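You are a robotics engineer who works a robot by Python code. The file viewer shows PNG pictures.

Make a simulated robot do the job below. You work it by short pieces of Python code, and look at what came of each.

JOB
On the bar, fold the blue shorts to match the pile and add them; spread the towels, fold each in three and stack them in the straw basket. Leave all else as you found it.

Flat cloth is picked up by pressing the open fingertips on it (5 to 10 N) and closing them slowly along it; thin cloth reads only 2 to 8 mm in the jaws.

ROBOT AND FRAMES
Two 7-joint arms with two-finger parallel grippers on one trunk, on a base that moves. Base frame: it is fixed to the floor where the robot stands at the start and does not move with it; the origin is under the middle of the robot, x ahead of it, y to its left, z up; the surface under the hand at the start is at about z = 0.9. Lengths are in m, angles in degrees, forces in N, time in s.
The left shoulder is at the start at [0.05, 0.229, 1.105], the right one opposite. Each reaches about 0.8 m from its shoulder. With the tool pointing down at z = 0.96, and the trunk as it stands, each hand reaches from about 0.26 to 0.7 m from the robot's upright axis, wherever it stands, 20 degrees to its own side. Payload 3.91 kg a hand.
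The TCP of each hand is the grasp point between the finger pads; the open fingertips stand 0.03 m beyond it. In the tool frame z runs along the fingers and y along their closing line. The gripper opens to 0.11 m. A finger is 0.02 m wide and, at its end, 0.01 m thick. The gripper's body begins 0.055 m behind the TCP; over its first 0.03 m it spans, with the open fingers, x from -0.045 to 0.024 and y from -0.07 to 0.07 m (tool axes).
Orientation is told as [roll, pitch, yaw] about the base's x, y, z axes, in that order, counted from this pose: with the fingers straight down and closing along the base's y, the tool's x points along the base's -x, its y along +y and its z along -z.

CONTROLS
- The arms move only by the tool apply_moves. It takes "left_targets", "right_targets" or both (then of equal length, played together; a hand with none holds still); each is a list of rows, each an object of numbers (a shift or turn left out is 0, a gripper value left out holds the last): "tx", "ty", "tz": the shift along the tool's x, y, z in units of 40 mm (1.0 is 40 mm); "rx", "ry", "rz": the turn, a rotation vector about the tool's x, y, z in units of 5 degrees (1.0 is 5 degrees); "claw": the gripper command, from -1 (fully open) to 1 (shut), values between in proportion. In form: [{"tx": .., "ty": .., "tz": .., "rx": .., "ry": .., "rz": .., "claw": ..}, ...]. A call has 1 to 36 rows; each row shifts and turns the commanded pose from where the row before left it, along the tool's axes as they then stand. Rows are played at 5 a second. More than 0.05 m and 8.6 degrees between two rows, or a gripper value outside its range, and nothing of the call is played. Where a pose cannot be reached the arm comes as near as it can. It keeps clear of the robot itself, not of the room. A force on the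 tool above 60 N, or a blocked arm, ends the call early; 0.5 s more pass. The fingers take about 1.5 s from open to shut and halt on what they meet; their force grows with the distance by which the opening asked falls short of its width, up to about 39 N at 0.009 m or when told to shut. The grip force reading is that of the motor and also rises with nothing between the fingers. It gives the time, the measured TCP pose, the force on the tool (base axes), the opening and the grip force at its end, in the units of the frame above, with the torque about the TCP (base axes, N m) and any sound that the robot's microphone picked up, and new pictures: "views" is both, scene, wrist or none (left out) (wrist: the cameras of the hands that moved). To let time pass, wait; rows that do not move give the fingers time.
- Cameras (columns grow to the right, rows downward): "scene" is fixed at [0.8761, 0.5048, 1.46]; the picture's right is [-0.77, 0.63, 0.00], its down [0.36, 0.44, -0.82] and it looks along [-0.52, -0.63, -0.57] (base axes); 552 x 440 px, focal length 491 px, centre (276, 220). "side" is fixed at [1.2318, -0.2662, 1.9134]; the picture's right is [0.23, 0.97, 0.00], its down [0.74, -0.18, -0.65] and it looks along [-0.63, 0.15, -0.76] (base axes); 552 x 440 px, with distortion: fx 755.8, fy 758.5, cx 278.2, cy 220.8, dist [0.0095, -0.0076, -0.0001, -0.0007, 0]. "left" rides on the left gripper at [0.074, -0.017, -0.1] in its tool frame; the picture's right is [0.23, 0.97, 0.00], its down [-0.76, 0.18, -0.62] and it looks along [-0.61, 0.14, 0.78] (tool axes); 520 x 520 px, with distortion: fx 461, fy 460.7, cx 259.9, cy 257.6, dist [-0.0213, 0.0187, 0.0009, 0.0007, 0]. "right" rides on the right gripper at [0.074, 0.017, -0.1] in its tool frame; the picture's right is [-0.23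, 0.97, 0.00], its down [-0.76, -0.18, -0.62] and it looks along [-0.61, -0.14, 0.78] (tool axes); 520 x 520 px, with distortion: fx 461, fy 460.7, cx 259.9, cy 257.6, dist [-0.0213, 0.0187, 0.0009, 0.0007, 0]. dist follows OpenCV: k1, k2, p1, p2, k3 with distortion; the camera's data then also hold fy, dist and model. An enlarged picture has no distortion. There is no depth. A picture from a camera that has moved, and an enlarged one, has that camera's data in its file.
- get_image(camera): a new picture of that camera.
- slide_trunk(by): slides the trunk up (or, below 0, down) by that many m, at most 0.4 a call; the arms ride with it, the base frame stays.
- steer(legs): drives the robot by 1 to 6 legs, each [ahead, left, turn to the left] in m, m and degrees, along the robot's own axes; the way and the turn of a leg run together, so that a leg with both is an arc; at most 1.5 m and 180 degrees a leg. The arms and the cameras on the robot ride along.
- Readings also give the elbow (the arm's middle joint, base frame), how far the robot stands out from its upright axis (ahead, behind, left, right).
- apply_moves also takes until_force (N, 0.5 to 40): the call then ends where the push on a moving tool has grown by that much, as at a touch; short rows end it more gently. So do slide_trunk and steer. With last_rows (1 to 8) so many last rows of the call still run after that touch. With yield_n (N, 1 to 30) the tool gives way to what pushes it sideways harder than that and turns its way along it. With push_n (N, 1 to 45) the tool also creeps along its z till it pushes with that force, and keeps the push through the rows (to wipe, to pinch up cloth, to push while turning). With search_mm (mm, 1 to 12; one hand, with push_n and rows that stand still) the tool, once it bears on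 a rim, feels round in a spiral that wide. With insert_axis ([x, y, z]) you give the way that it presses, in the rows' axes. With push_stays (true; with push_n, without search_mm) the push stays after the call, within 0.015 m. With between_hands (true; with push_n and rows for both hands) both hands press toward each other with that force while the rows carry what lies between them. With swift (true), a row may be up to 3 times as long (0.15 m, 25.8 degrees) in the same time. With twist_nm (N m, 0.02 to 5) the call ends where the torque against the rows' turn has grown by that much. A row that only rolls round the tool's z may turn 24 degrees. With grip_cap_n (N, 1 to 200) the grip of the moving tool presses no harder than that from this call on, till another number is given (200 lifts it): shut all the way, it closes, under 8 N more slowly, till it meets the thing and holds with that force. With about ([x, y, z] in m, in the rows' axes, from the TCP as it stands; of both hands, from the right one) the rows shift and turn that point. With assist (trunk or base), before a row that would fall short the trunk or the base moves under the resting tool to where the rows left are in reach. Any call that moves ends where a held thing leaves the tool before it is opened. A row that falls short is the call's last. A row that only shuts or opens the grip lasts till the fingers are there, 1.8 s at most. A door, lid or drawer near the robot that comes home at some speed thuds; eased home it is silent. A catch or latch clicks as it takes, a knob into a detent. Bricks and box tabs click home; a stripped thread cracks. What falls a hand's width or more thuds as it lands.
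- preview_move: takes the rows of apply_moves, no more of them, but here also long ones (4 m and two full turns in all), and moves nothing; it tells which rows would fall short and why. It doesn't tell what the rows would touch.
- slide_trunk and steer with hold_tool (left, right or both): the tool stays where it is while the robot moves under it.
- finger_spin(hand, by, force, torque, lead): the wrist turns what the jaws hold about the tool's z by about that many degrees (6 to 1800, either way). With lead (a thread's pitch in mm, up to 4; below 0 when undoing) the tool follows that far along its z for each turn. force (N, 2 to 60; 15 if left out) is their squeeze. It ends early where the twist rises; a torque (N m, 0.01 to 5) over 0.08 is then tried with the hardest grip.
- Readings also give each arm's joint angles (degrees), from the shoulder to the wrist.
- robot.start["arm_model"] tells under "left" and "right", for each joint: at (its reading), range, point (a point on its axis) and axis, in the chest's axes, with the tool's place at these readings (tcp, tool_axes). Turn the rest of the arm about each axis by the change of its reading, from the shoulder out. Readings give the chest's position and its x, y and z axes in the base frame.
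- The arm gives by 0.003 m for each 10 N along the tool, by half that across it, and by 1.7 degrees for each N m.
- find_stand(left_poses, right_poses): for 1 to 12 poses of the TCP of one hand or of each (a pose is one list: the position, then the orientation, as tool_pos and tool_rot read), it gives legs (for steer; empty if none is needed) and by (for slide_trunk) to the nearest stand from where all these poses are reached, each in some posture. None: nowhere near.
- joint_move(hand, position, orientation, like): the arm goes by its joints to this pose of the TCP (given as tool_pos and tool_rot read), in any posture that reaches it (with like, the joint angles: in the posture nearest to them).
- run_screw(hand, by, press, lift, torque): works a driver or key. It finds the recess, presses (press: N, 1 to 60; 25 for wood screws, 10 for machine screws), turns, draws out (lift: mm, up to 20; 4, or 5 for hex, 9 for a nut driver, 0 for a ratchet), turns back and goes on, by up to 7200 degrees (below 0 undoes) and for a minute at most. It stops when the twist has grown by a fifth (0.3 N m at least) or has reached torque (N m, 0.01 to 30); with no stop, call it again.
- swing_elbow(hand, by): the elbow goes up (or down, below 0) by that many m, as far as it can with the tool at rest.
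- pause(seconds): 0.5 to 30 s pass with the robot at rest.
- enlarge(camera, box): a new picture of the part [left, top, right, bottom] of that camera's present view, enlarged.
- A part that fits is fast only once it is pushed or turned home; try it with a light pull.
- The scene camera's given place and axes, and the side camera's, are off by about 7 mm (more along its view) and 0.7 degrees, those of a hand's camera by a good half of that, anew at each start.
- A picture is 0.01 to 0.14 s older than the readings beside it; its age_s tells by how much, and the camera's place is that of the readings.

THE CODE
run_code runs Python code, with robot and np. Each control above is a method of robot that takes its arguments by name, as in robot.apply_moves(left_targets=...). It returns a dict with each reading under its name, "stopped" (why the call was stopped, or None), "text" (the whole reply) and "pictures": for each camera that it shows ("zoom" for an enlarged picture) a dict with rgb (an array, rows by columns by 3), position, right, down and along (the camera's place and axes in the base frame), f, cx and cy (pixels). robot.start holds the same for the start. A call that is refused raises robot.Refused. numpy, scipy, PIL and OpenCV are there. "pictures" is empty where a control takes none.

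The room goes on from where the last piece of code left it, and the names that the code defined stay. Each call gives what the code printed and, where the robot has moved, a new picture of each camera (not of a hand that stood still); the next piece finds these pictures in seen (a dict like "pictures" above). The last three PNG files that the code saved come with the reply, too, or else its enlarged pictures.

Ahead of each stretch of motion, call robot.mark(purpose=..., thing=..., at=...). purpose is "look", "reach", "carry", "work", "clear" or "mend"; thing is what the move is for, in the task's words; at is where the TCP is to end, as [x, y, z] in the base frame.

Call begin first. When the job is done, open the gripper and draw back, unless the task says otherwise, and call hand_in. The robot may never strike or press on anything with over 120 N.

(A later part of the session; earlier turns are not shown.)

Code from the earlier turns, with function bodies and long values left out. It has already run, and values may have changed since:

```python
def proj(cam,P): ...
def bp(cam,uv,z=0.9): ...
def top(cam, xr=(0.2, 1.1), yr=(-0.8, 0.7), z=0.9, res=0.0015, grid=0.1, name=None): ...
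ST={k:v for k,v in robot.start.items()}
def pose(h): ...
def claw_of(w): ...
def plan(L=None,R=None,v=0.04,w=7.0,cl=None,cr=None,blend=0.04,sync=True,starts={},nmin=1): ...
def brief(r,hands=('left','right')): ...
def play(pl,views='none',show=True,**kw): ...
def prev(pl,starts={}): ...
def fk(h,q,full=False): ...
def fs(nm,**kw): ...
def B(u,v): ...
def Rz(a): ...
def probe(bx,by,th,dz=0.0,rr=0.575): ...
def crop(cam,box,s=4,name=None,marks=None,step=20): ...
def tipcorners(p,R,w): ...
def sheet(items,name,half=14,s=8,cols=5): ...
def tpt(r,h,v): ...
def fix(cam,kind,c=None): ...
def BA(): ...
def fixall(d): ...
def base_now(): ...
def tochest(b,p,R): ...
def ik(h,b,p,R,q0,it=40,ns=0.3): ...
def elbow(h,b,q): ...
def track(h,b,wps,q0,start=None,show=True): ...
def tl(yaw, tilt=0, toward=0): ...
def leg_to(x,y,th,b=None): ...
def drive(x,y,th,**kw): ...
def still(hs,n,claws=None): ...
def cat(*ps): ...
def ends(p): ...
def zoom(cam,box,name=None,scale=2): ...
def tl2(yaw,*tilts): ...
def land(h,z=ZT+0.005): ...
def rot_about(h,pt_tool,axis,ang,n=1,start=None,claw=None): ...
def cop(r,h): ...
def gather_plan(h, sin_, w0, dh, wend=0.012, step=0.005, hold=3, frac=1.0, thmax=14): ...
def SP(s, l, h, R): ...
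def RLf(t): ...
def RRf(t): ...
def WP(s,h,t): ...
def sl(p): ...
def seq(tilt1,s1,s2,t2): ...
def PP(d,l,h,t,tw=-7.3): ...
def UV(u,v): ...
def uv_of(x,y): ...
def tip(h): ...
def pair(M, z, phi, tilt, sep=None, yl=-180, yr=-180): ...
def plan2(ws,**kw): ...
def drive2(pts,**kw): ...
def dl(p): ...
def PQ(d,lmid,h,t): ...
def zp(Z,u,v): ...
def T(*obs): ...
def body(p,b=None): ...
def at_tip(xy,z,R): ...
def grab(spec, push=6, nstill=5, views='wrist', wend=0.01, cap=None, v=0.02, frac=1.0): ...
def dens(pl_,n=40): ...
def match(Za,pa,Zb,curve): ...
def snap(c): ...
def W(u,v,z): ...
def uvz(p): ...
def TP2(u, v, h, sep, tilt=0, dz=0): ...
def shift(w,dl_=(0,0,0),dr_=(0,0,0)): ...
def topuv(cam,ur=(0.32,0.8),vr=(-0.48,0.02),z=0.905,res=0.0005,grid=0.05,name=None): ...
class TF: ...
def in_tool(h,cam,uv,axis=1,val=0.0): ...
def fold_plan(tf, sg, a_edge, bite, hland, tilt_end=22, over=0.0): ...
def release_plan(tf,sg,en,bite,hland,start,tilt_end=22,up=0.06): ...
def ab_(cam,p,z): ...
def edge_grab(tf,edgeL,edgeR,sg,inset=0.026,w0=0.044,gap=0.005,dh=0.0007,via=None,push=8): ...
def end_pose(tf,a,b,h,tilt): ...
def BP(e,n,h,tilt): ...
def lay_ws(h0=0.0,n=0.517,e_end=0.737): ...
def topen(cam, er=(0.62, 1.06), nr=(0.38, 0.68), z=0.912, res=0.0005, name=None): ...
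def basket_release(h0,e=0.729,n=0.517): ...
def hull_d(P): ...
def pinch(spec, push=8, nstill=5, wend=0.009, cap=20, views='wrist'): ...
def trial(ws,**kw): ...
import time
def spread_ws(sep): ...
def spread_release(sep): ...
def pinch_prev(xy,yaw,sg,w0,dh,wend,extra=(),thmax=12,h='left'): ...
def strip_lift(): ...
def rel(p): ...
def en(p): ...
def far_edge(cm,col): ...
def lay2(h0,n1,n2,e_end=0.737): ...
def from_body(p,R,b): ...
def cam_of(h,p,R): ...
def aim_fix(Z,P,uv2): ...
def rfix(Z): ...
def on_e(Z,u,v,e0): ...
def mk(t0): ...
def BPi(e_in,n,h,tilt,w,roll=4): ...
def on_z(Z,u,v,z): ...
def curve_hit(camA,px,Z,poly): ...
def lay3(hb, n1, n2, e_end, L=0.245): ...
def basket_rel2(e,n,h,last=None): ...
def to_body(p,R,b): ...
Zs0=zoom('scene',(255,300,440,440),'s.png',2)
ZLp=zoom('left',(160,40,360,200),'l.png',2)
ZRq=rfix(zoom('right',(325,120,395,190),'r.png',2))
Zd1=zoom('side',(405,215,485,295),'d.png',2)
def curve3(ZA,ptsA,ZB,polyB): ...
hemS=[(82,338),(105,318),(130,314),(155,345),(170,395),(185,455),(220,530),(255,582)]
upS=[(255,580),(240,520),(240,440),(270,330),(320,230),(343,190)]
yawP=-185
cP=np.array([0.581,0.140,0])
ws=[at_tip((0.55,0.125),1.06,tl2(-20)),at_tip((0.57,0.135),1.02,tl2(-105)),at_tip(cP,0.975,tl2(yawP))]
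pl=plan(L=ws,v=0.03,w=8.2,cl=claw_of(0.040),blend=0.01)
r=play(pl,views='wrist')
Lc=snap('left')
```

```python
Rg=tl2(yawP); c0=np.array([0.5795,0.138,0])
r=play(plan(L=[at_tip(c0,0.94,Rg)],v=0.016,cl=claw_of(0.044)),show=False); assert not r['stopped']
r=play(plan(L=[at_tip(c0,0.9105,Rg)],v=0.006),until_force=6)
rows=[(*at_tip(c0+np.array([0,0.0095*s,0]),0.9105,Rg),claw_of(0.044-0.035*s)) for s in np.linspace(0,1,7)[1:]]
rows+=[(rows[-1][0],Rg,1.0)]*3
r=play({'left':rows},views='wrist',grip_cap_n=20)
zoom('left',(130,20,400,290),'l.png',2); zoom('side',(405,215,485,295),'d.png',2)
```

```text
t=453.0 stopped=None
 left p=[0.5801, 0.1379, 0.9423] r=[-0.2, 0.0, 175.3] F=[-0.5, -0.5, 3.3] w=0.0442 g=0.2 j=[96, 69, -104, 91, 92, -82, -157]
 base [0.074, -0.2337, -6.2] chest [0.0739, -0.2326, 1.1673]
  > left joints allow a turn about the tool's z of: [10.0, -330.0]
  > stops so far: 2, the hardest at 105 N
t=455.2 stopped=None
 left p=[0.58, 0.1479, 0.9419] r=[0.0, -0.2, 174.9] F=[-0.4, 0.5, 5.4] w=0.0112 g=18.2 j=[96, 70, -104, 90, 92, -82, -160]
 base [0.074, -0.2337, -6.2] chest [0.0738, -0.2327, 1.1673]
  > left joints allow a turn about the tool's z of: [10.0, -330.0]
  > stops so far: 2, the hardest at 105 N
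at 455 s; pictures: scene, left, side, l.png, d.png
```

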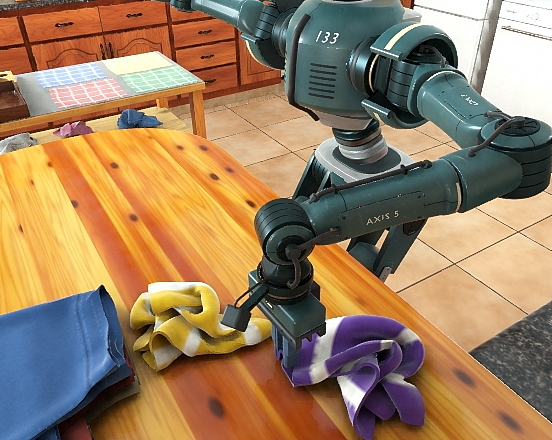

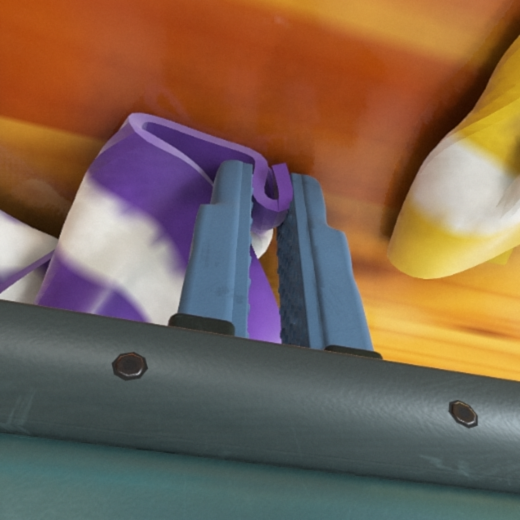

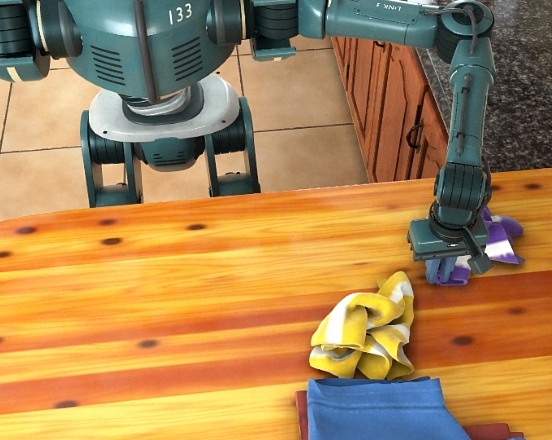

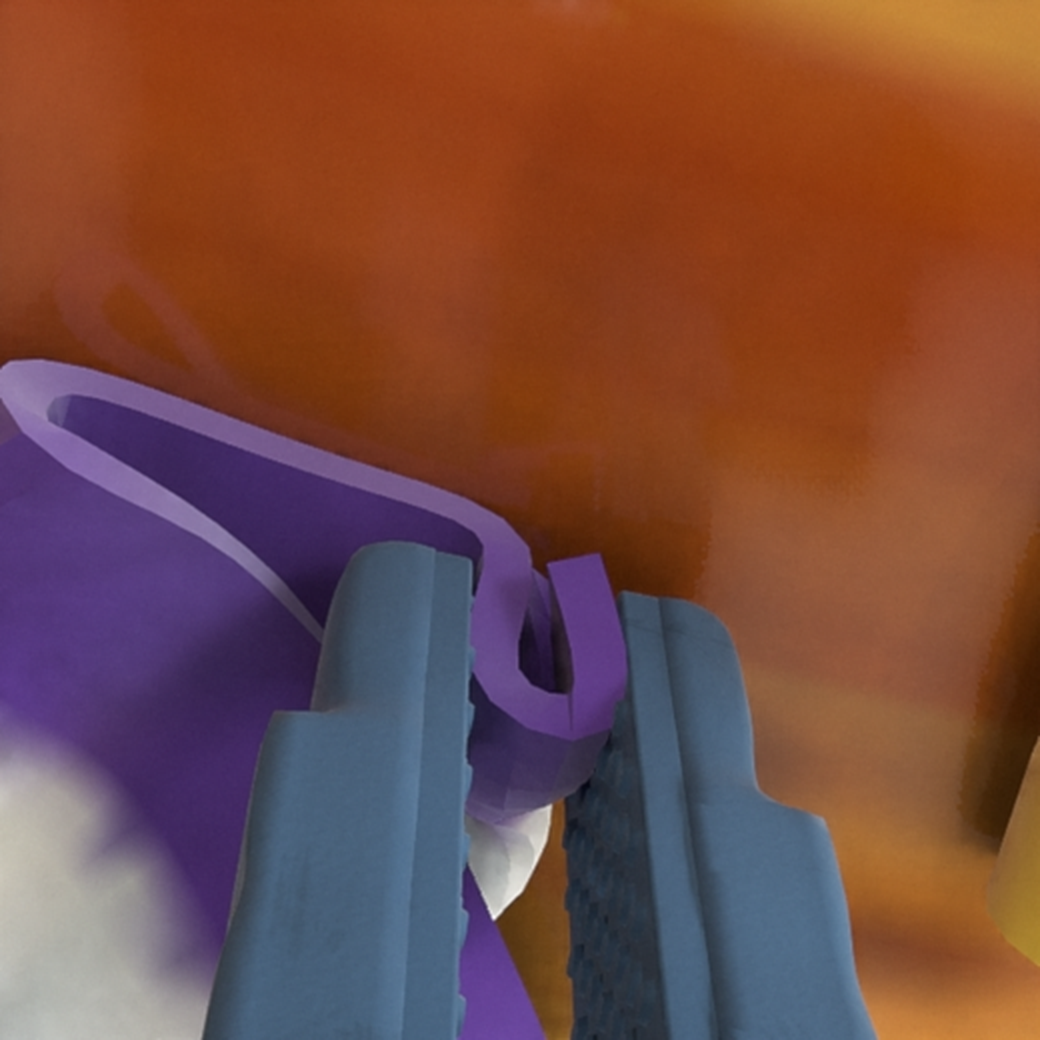

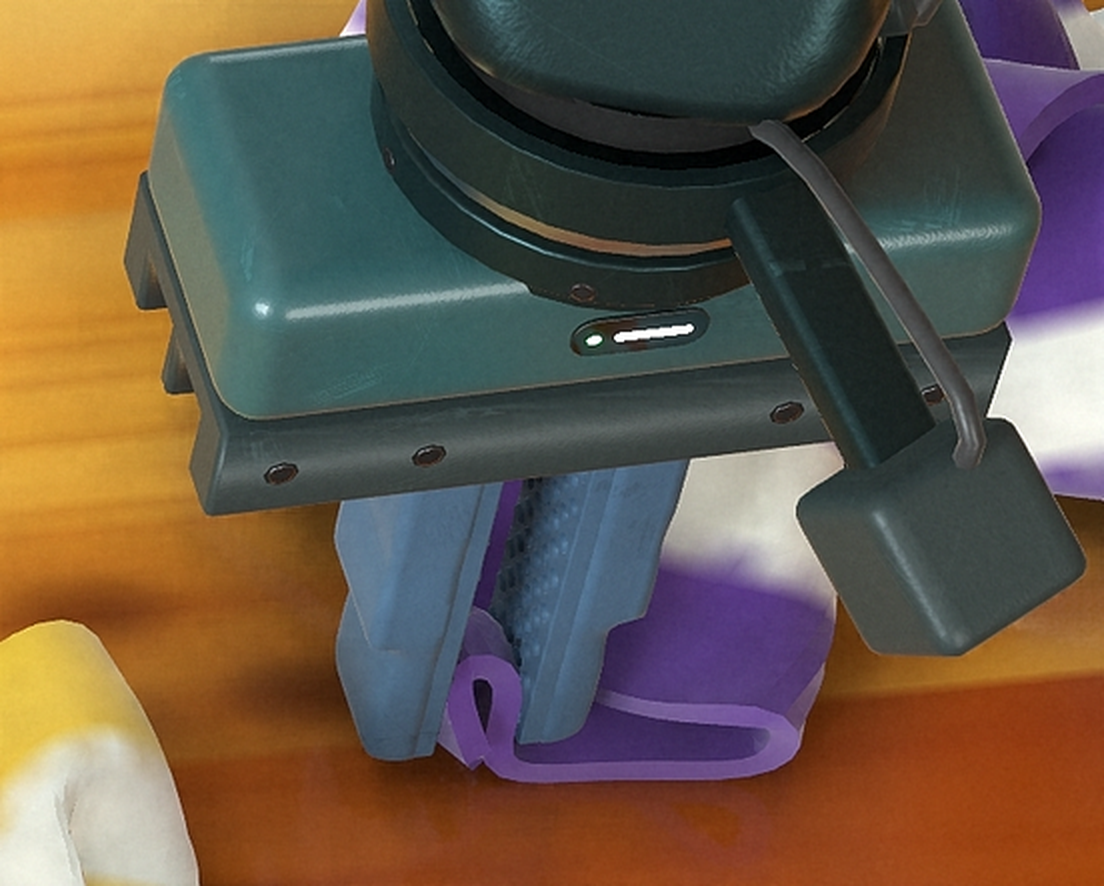

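```python
wl=[at_tip((0.577,0.148),0.98,tl2(-182)),at_tip((0.555,0.165),1.12,tl2(-165,(8,10))),at_tip((0.54,0.16),1.27,tl2(-145,(22,0))),at_tip((0.525,0.10),1.375,tl2(-128,(32,-10))),at_tip((0.52,-0.02),1.38,tl2(-110,(28,-20))),at_tip((0.55,-0.125),1.36,tl2(-95,(22,-25)))]
wr=[at_tip((0.50,-0.345),1.175,tl2(-88,(65,92)))]
track('left',base_now(),wl,ST['left_joint angles'],start=pose('left'))
pl=plan(L=wl,R=wr,v=0.026,w=6,cl=1,cr=claw_of(0.05),sync=False); r=prev(pl); assert 'short' not in r['text']
robot.mark(purpose='carry',thing='purple towel',at=wl[-1][0].tolist())
r=play(pl,views='none')
time.sleep(2)
Zs0=zoom('scene',(90,0,280,240),'s.png',2); Lc=snap('left'); Rc=snap('right'); Zd0=zoom('side',(130,30,330,290),'d.png',2)
```

```text
left [0.577 0.148 1.01 ] [  0.   0. 178.] q [ 102   71  -99   90   94  -92 -156] err 0.000 0.0 elbow [0.3  0.26 1.19]
  left [0.551 0.164 1.15 ] [   1.    8. -165.] q [ 119   74  -94   93   95 -107 -139] err 0.000 0.0 elbow [0.27 0.27 1.22]
  left [0.529 0.16  1.298] [  13.   18. -143.] q [ 141   69  -96   88   98 -113 -120] err 0.000 0.0 elbow [0.26 0.26 1.27]
  left [0.509 0.103 1.4  ] [  29.   14. -124.] q [ 151   58  -94   81  104 -112  -96] err 0.000 0.0 elbow [0.26 0.23 1.32]
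  left [ 0.507 -0.015  1.406] [  28.    0. -110.] q [ 150   46  -95   80  115 -107  -63] err 0.000 0.0 elbow [0.29 0.18 1.37]
  left [ 0.54  -0.12   1.388] [ 21.  -7. -96.] q [ 144   30  -97   71  120 -103  -43] err 0.000 0.0 elbow [0.33 0.11 1.39]
28 rows: every row is in reach
t=461.2 stopped=None
 left p=[0.5382, -0.1177, 1.3867] r=[21.0, -7.8, -96.4] F=[-0.4, -0.4, -0.5] w=0.0045 g=17.8 j=[141, 31, -91, 72, 116, -106, -41]
 right p=[0.5012, -0.3716, 1.1869] r=[-0.3, 64.9, -88.4] F=[0.8, 0.7, -0.3] w=0.0499 g=0.1 j=[120, 51, -112, 99, -12, 57, -73]
 base [0.074, -0.2336, -6.2] chest [0.0744, -0.2325, 1.1672]
  > left joints allow a turn about the tool's z of: [130.0, -230.0]
  > right joints allow a turn about the tool's z of: [270.0, -120.0]
  > stops so far: 2, the hardest at 105 N
at 464 s; pictures: scene, right, left, side, s.png, d.png
```

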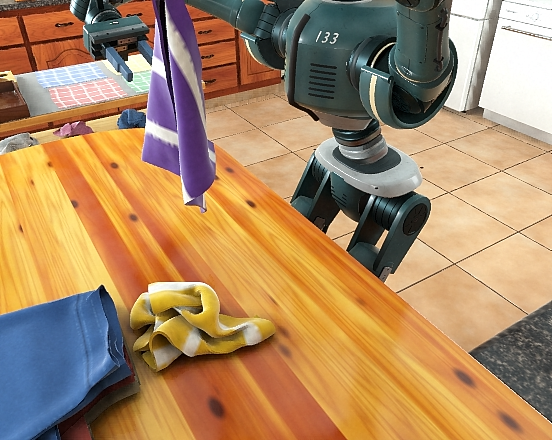

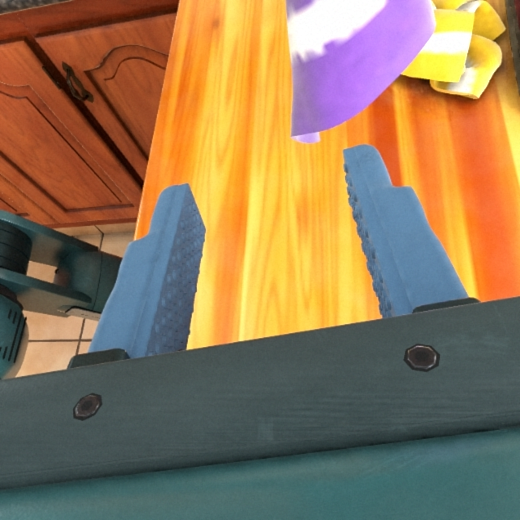

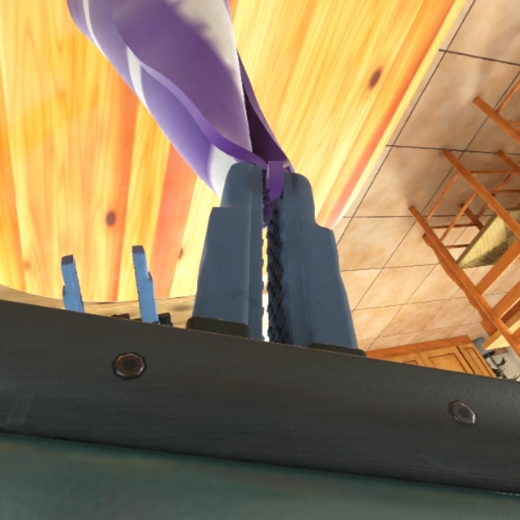

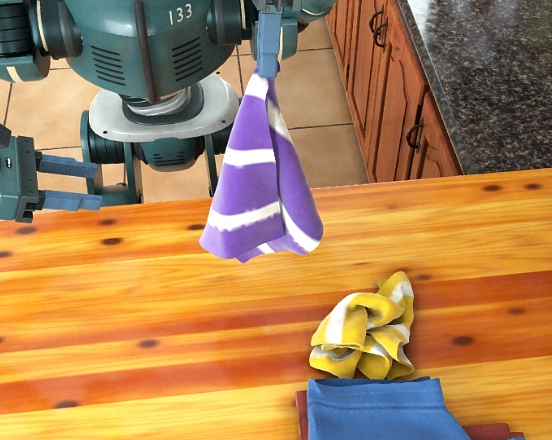

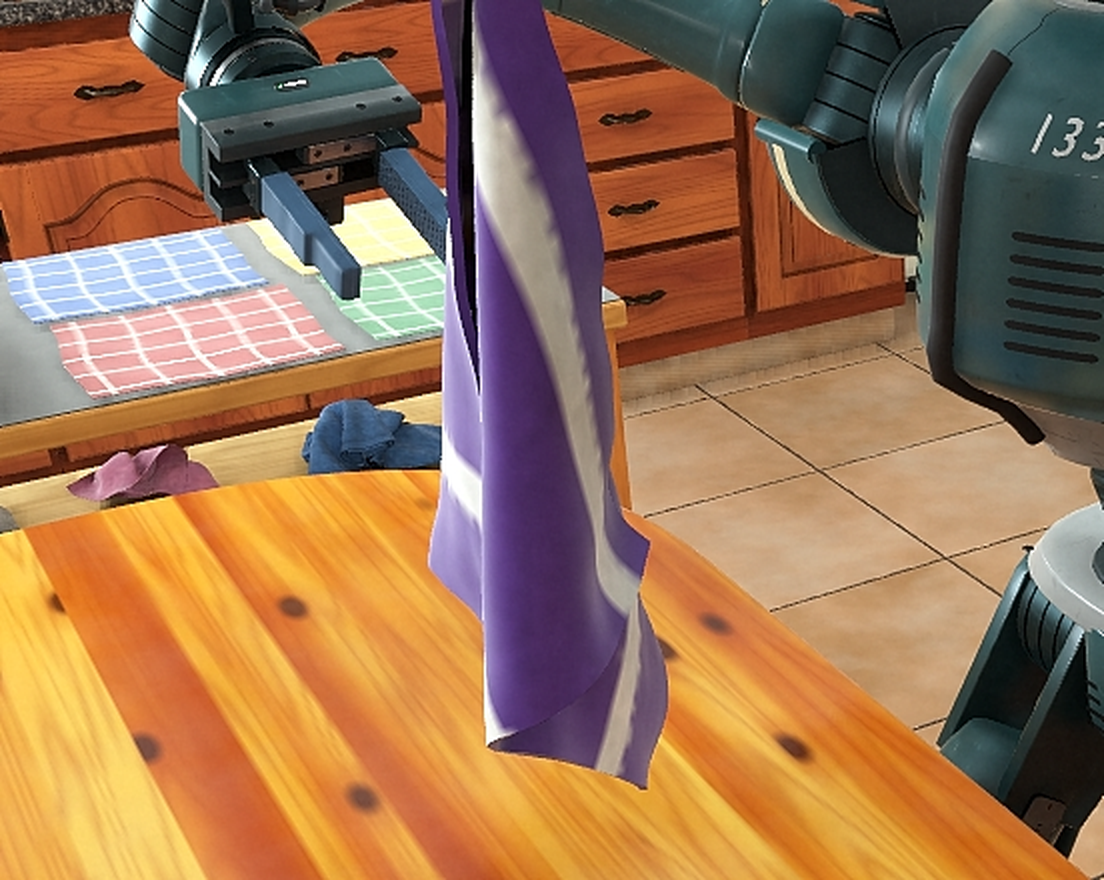

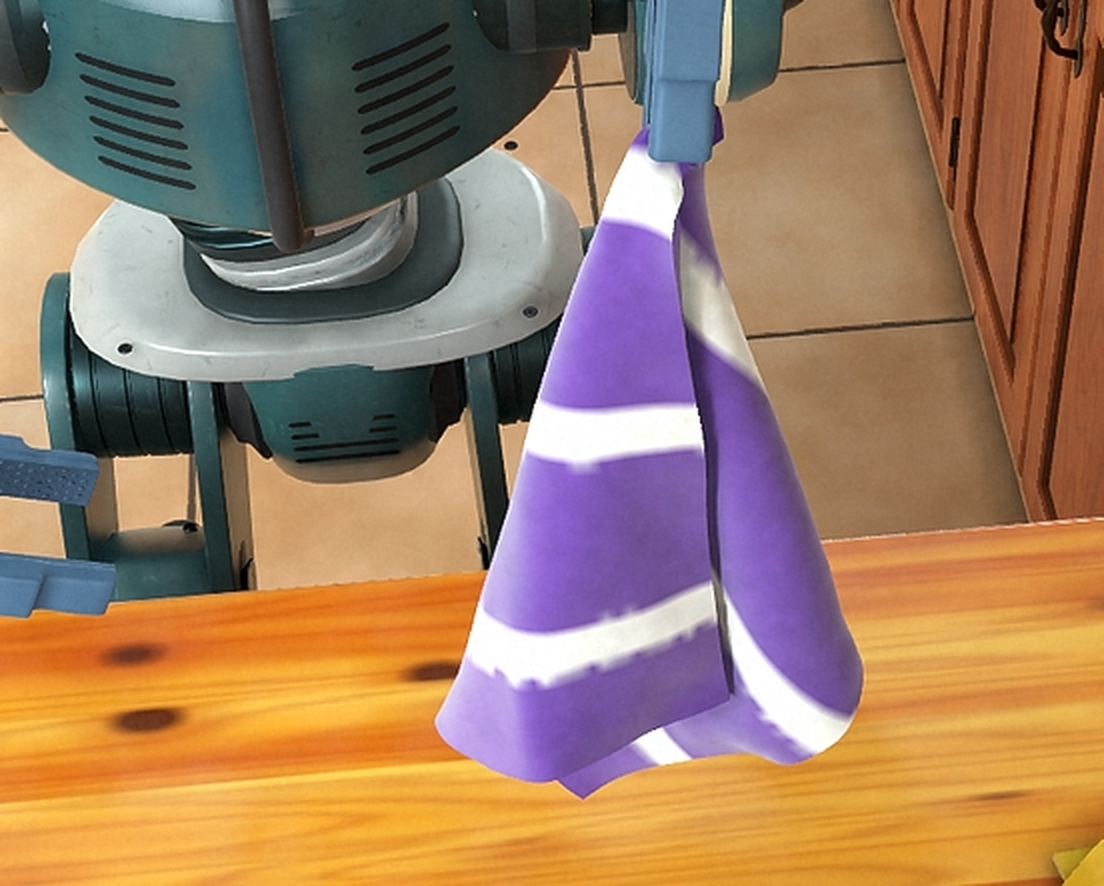

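```python
Zs0=zoom('scene',(90,0,280,240),'s.png',2); Lc=snap('left'); crop(Lc,(20,0,340,240),3,'l.png'); Zd0=zoom('side',(130,30,330,290),'d.png',2)
tp=tip('left'); print(tp)
for z in (1.08,1.10,1.12): 
    p=bp(*zp(Zs0,648,542),z); print(np.round(p-tp,3),np.round(proj(Lc,p[None])[0]),np.round(proj(Zd0,p[None])[0]*2))
```

```text
[ 0.54846034 -0.12267576  1.35895172]
[-0.071 -0.051 -0.279] [[37.  2.]] [[530. 571.]]
[-0.051 -0.016 -0.259] [[ 62. -41.]] [[618. 560.]]
[-0.03   0.019 -0.239] [[ 93. -93.]] [[709. 549.]]
at 468 s; pictures: s.png, l.png, d.png
```

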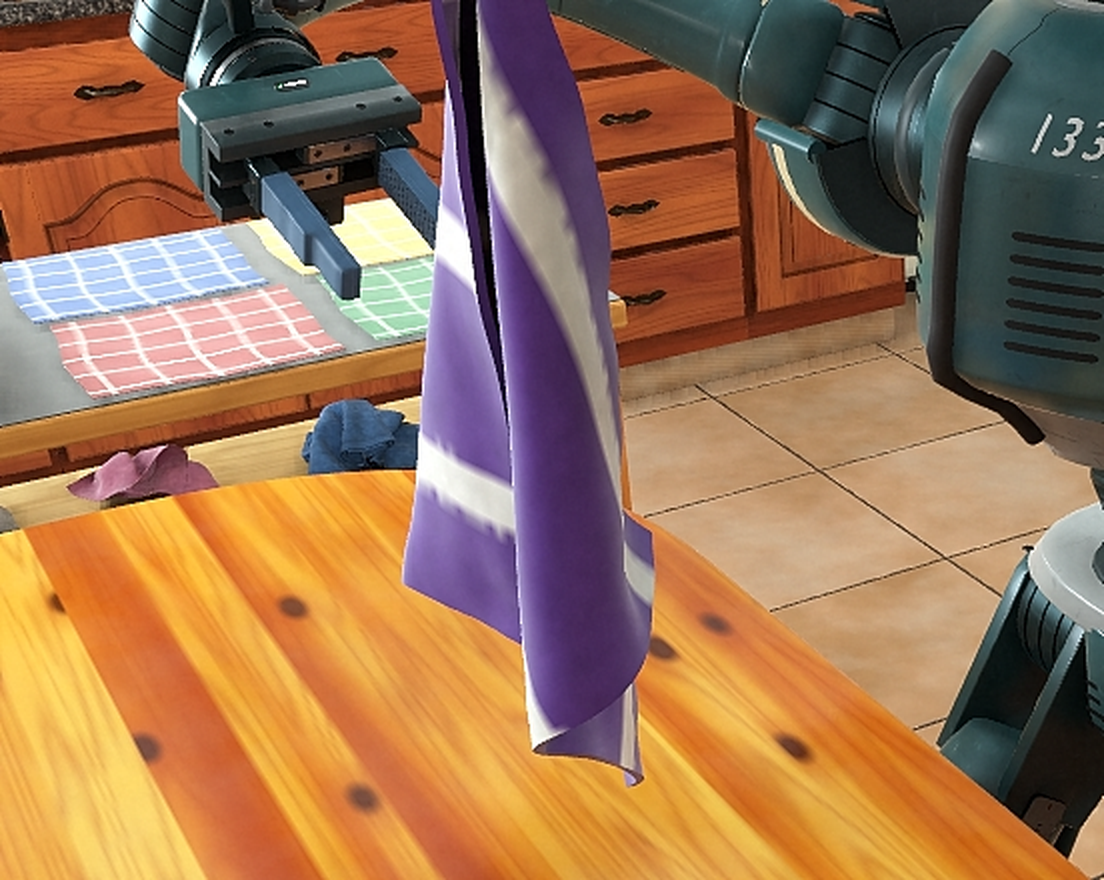

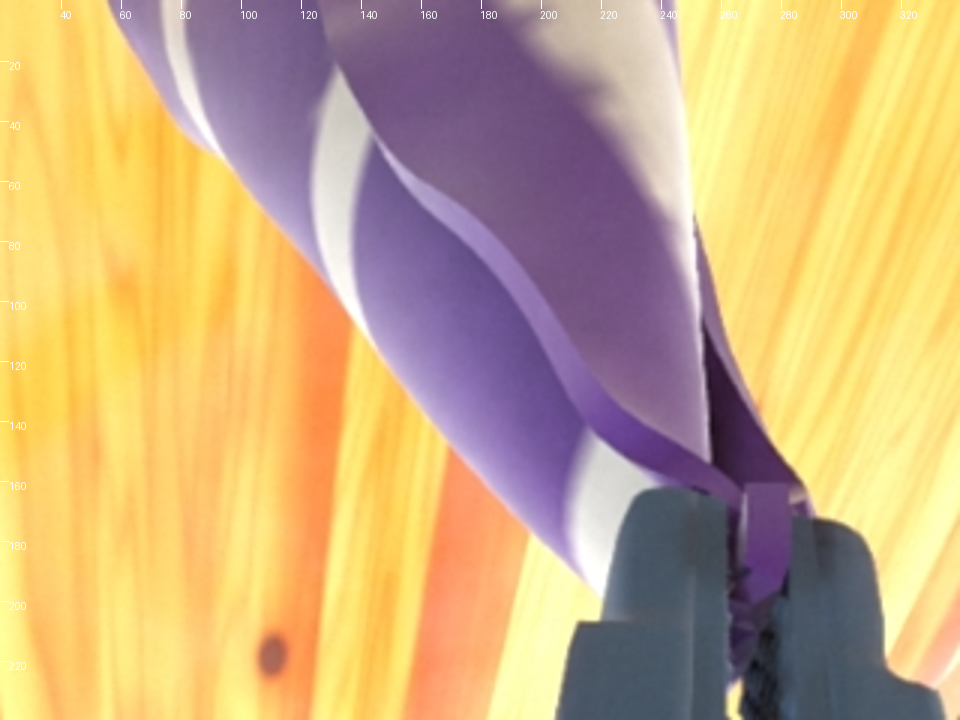

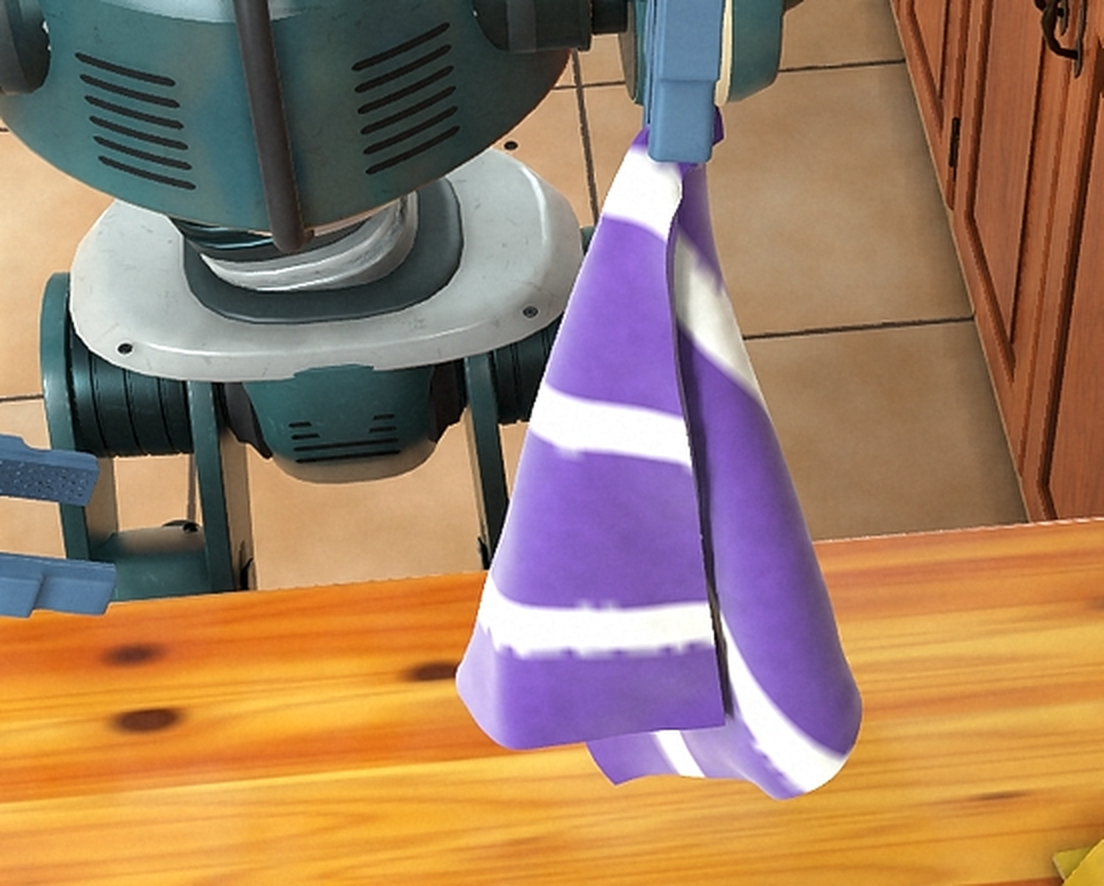

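```python
wl=[at_tip((0.545,-0.125),1.36,tl2(-45,(23,-5)))]
wr=[at_tip((0.505,-0.275),1.15,tl2(-88,(72,92)))]
pl=plan(L=wl,R=wr,v=0.02,w=3.5,cl=1,cr=claw_of(0.045),sync=False); r=prev(pl); assert 'short' not in r['text']
robot.mark(purpose='reach',thing='purple towel, second corner',at=[0.51,-0.15,1.14])
r=play(pl,views='none')
time.sleep(2)
Zs0=zoom('scene',(90,0,280,240),'s.png',2); Lc=snap('left'); Rc=snap('right'); Zd0=zoom('side',(130,30,330,290),'d.png',2); crop(Rc,(100,0,500,300),2,'r.png')
```

```text
15 rows: every row is in reach
t=473.3 stopped=None
 left p=[0.5329, -0.1243, 1.3877] r=[15.2, -17.2, -47.4] F=[-0.1, -0.3, -0.4] w=0.0045 g=17.3 j=[146, 27, -99, 73, 116, -105, 8]
 right p=[0.5051, -0.3046, 1.1595] r=[0.7, 71.8, -87.2] F=[0.8, 0.6, -0.4] w=0.0448 g=0.1 j=[111, 45, -108, 102, -6, 45, -80]
 base [0.074, -0.2337, -6.2] chest [0.0743, -0.2324, 1.1671]
  > left joints allow a turn about the tool's z of: [180.0, -180.0]
  > right joints allow a turn about the tool's z of: [280.0, -130.0]
  > stops so far: 2, the hardest at 105 N
at 475 s; pictures: scene, right, left, side, s.png, d.png, r.png
```

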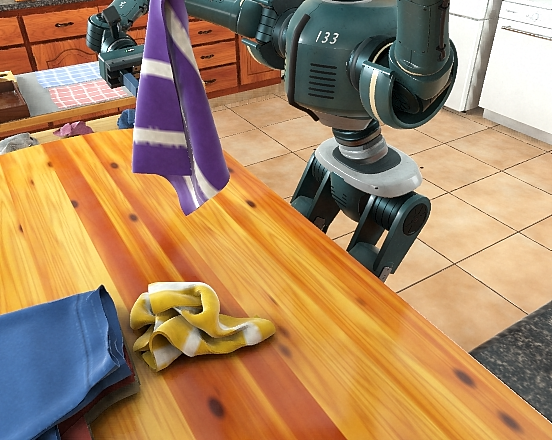

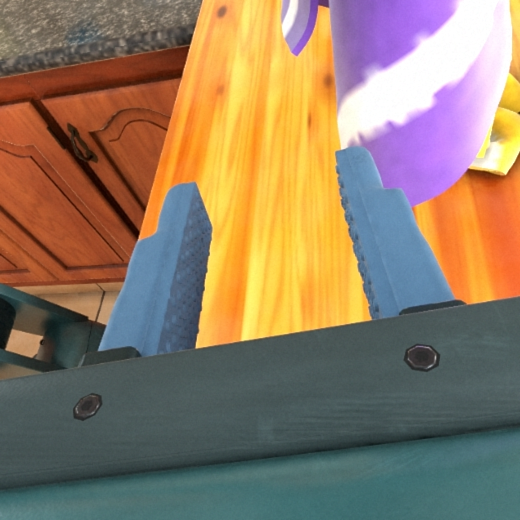

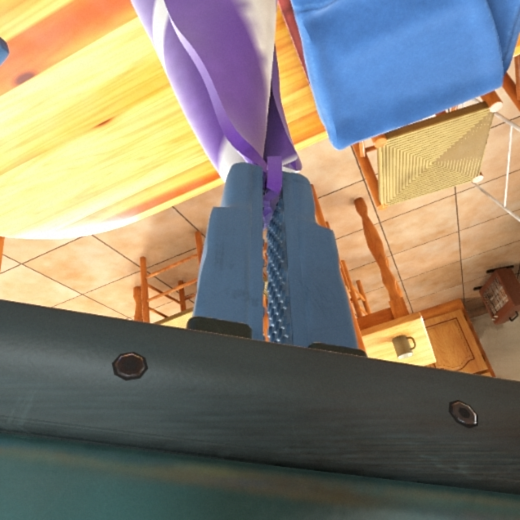

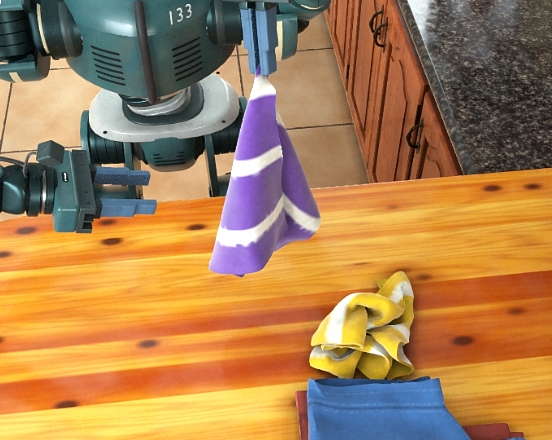

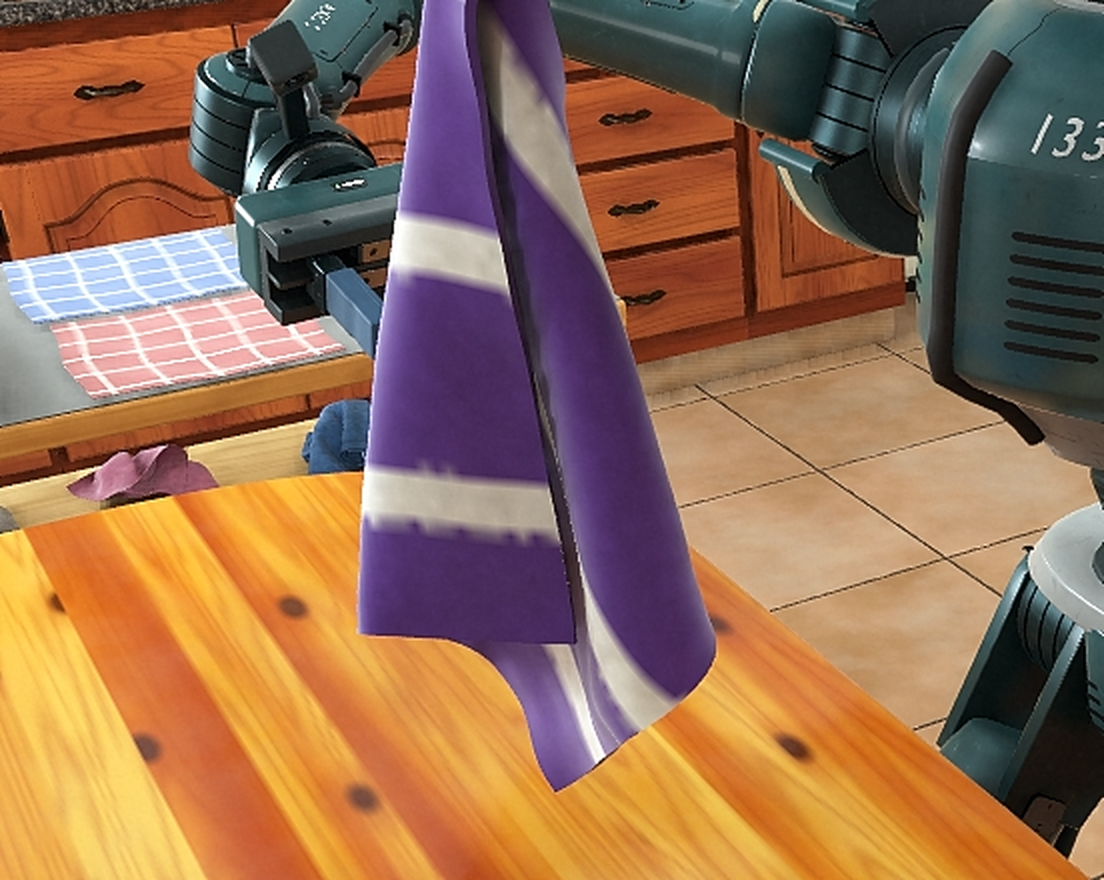

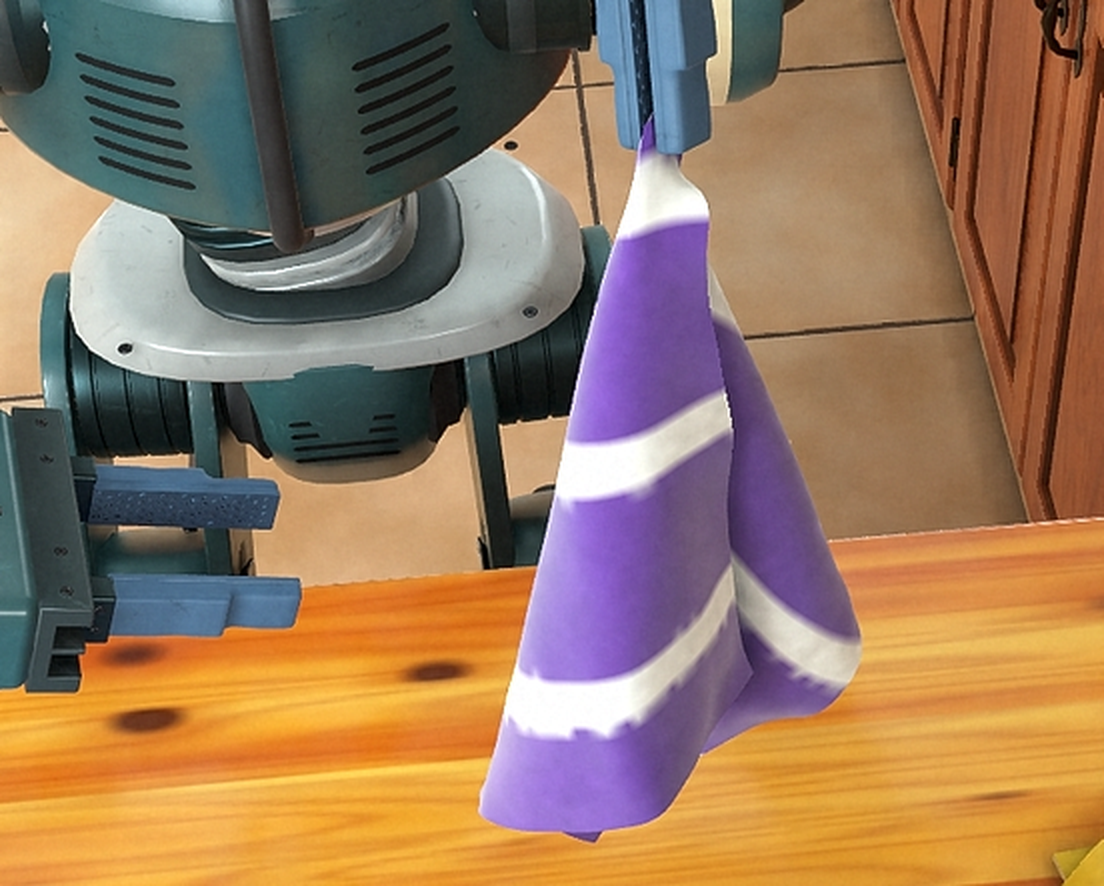

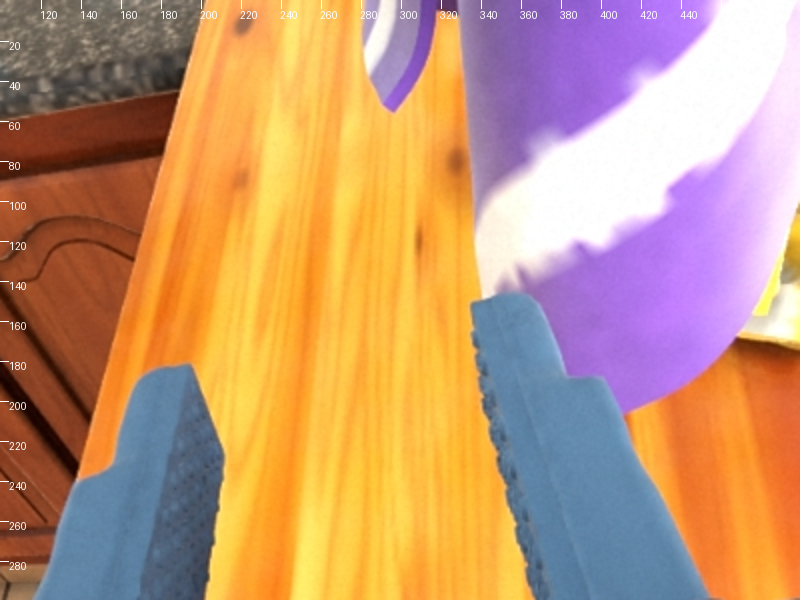

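```python
wl=[at_tip((0.54,-0.125),1.36,tl2(-22,(24,-5)))]
wr=[at_tip((0.528,-0.25),1.138,tl2(-86,(72,94)))]
Rprev=Rc
pl=plan(L=wl,R=wr,v=0.01,w=2.5,cl=1,cr=claw_of(0.04),sync=False); r=prev(pl); assert 'short' not in r['text']
r=play(pl,views='none')
time.sleep(2)
Zs0=zoom('scene',(90,0,280,240),'s.png',2); Lc=snap('left'); Rc=snap('right'); Zd0=zoom('side',(130,30,330,290),'d.png',2); crop(Rc,(100,0,500,300),2,'r.png')
```

```text
11 rows: every row is in reach
t=477.1 stopped=None
 left p=[0.5278, -0.1234, 1.3873] r=[7.3, -22.9, -23.5] F=[-0.1, -0.4, -0.2] w=0.0045 g=18.3 j=[149, 28, -102, 75, 118, -103, 31]
 right p=[0.5307, -0.2785, 1.1478] r=[-0.7, 72.1, -86.9] F=[0.7, 0.4, -0.4] w=0.0397 g=0.0 j=[107, 38, -106, 94, -6, 46, -82]
 base [0.074, -0.2337, -6.2] chest [0.0743, -0.2324, 1.1675]
  > left joints allow a turn about the tool's z of: [200.0, -150.0]
  > right joints allow a turn about the tool's z of: [290.0, -120.0]
  > stops so far: 2, the hardest at 105 N
at 478 s; pictures: scene, right, left, side, s.png, d.png, r.png
```

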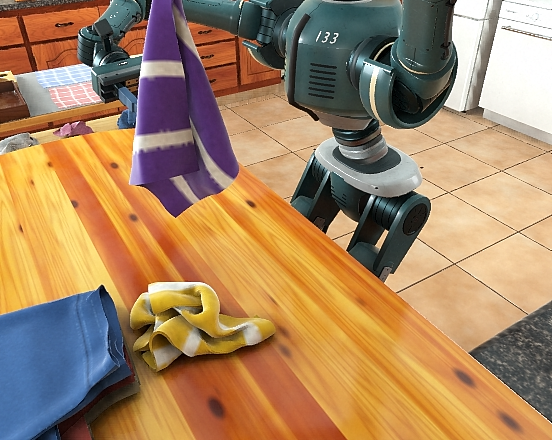

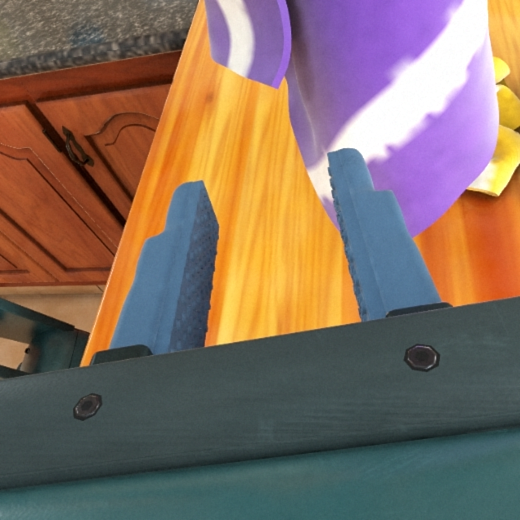

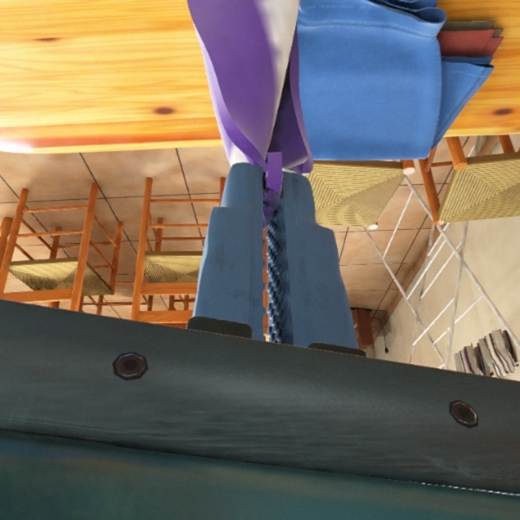

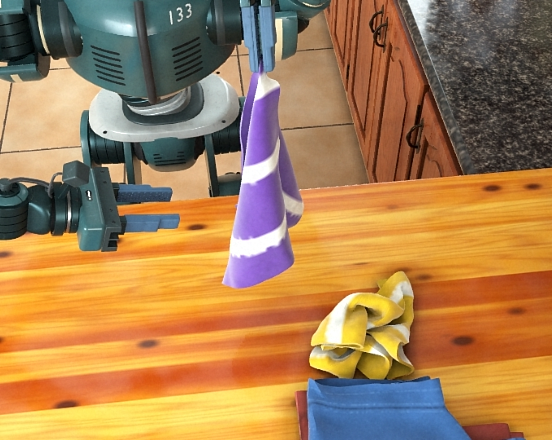

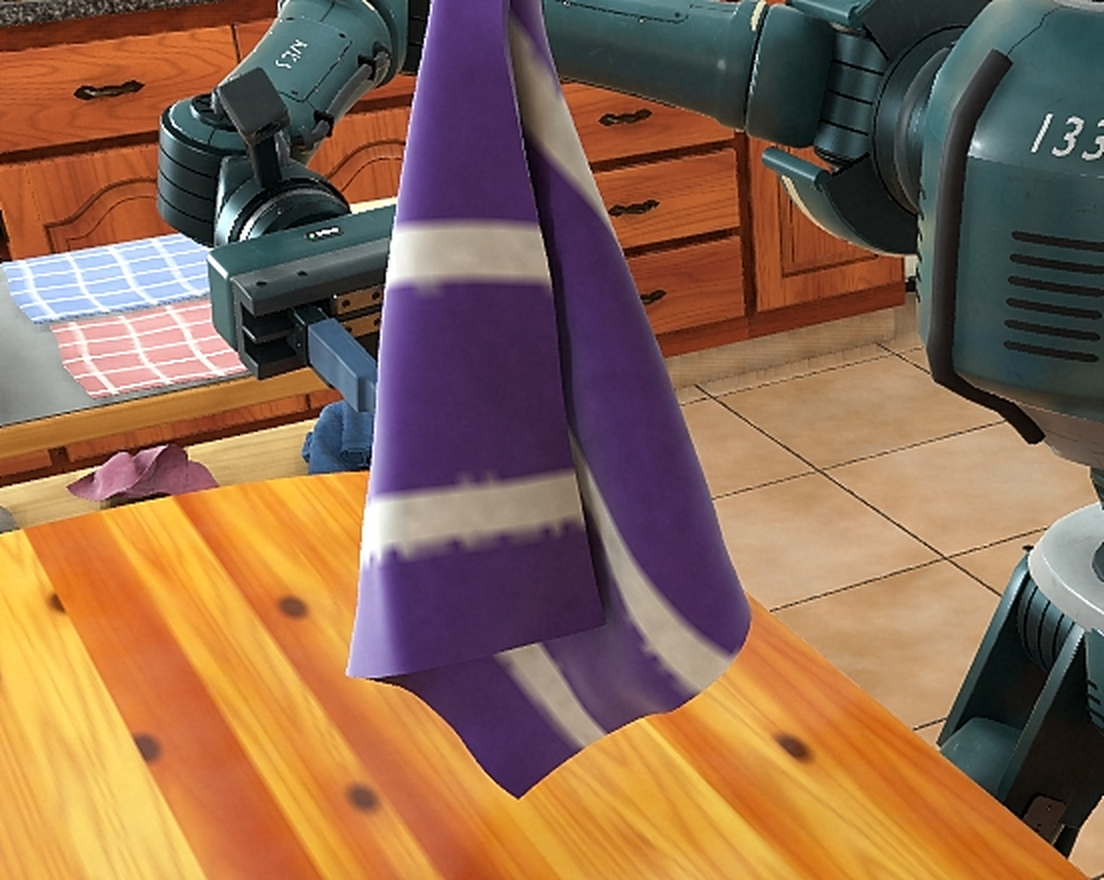

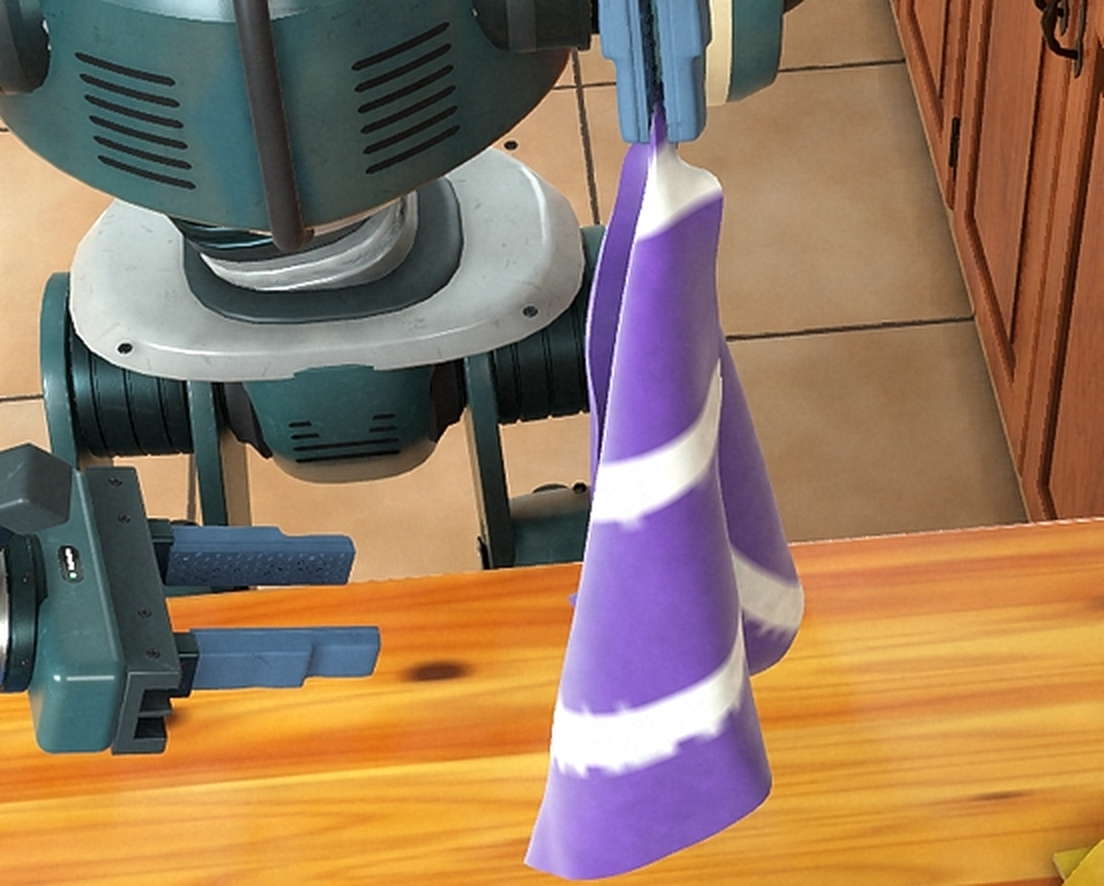

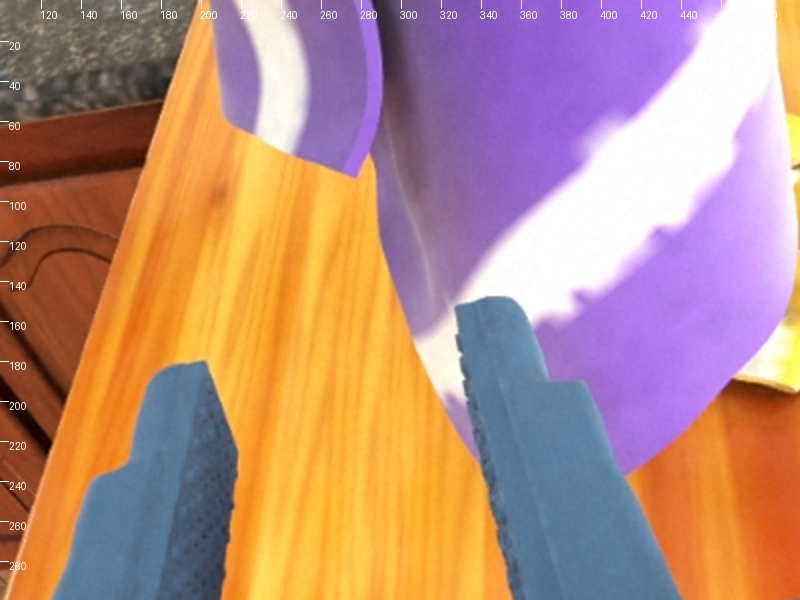

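```python
Bc,e=T((Rc,(275,87)),zp(Zd0,571,600)); print(Bc,e)
for px in ((244,77),(227,67),(213,60)):
    for dz in (-0.003,-0.012): print(px,np.round(bp(Rc,px,Bc[2]+dz),3),end=' ')
    print()
print('D fold',T(zp(Zs0,347,677),zp(Zd0,526,860)))
print('hem',curve3(Zd0,[(590,400),(587,330)],{**Rc,'dummy':0},[(550,174),(572,120),(574,60),(564,0)]))
```

```text
[ 0.5274 -0.1641  1.1148] 0.7
(244, 77) [ 0.51  -0.146  1.112] (244, 77) [ 0.508 -0.133  1.103] 
(227, 67) [ 0.501 -0.134  1.112] (227, 67) [ 0.498 -0.12   1.103] 
(213, 60) [ 0.493 -0.125  1.112] (213, 60) [ 0.489 -0.11   1.103] 
D fold (array([ 0.6177, -0.2023,  1.053 ]), np.float64(7.1))
(590, 400) [ 0.5187 -0.1564  1.177 ] 30.0 [564.   0.]
(587, 330) [ 0.5116 -0.1583  1.1905] 43.5 [564.   0.]
hem [[ 0.5187 -0.1564  1.177 ]
 [ 0.5116 -0.1583  1.1905]]
at 478 s; pictures: none, as the robot has not moved
```

```python
Rg=tl2(-81,(72,99)); Pg=Bc+[-0.003,0.004,0.026]
robot.mark(purpose='reach',thing='purple towel, second corner',at=Pg.tolist())
pl=plan(R=[(Pg-Rg[:,2]*0.06,Rg),(Pg,Rg)],v=0.018,cr=claw_of(0.040),blend=0.02); r=prev(pl); assert 'short' not in r['text']
r=play(pl,views='wrist')
Rc=snap('right'); p_,R_=pose('right'); mk=np.array([p_+R_@np.array([x,0,z]) for x in(-.01,.01) for z in(0,0.015,.03)])
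crop(Rc,(140,60,400,340),3,'r.png',marks=proj(Rc,mk)[0]); Zd0=zoom('side',(170,130,300,260),'d.png',2)
```

```text
8 rows: every row is in reach
t=479.8 stopped=None
 right p=[0.5234, -0.1598, 1.1411] r=[-0.2, 72.2, -81.2] F=[0.8, 0.3, -0.3] w=0.0397 g=0.1 j=[104, 20, -104, 87, -4, 41, -82]
 base [0.074, -0.2337, -6.2] chest [0.0742, -0.2323, 1.1674]
  > right joints allow a turn about the tool's z of: [290.0, -120.0]
  > stops so far: 2, the hardest at 105 N
at 480 s; pictures: scene, right, side, r.png, d.png
```

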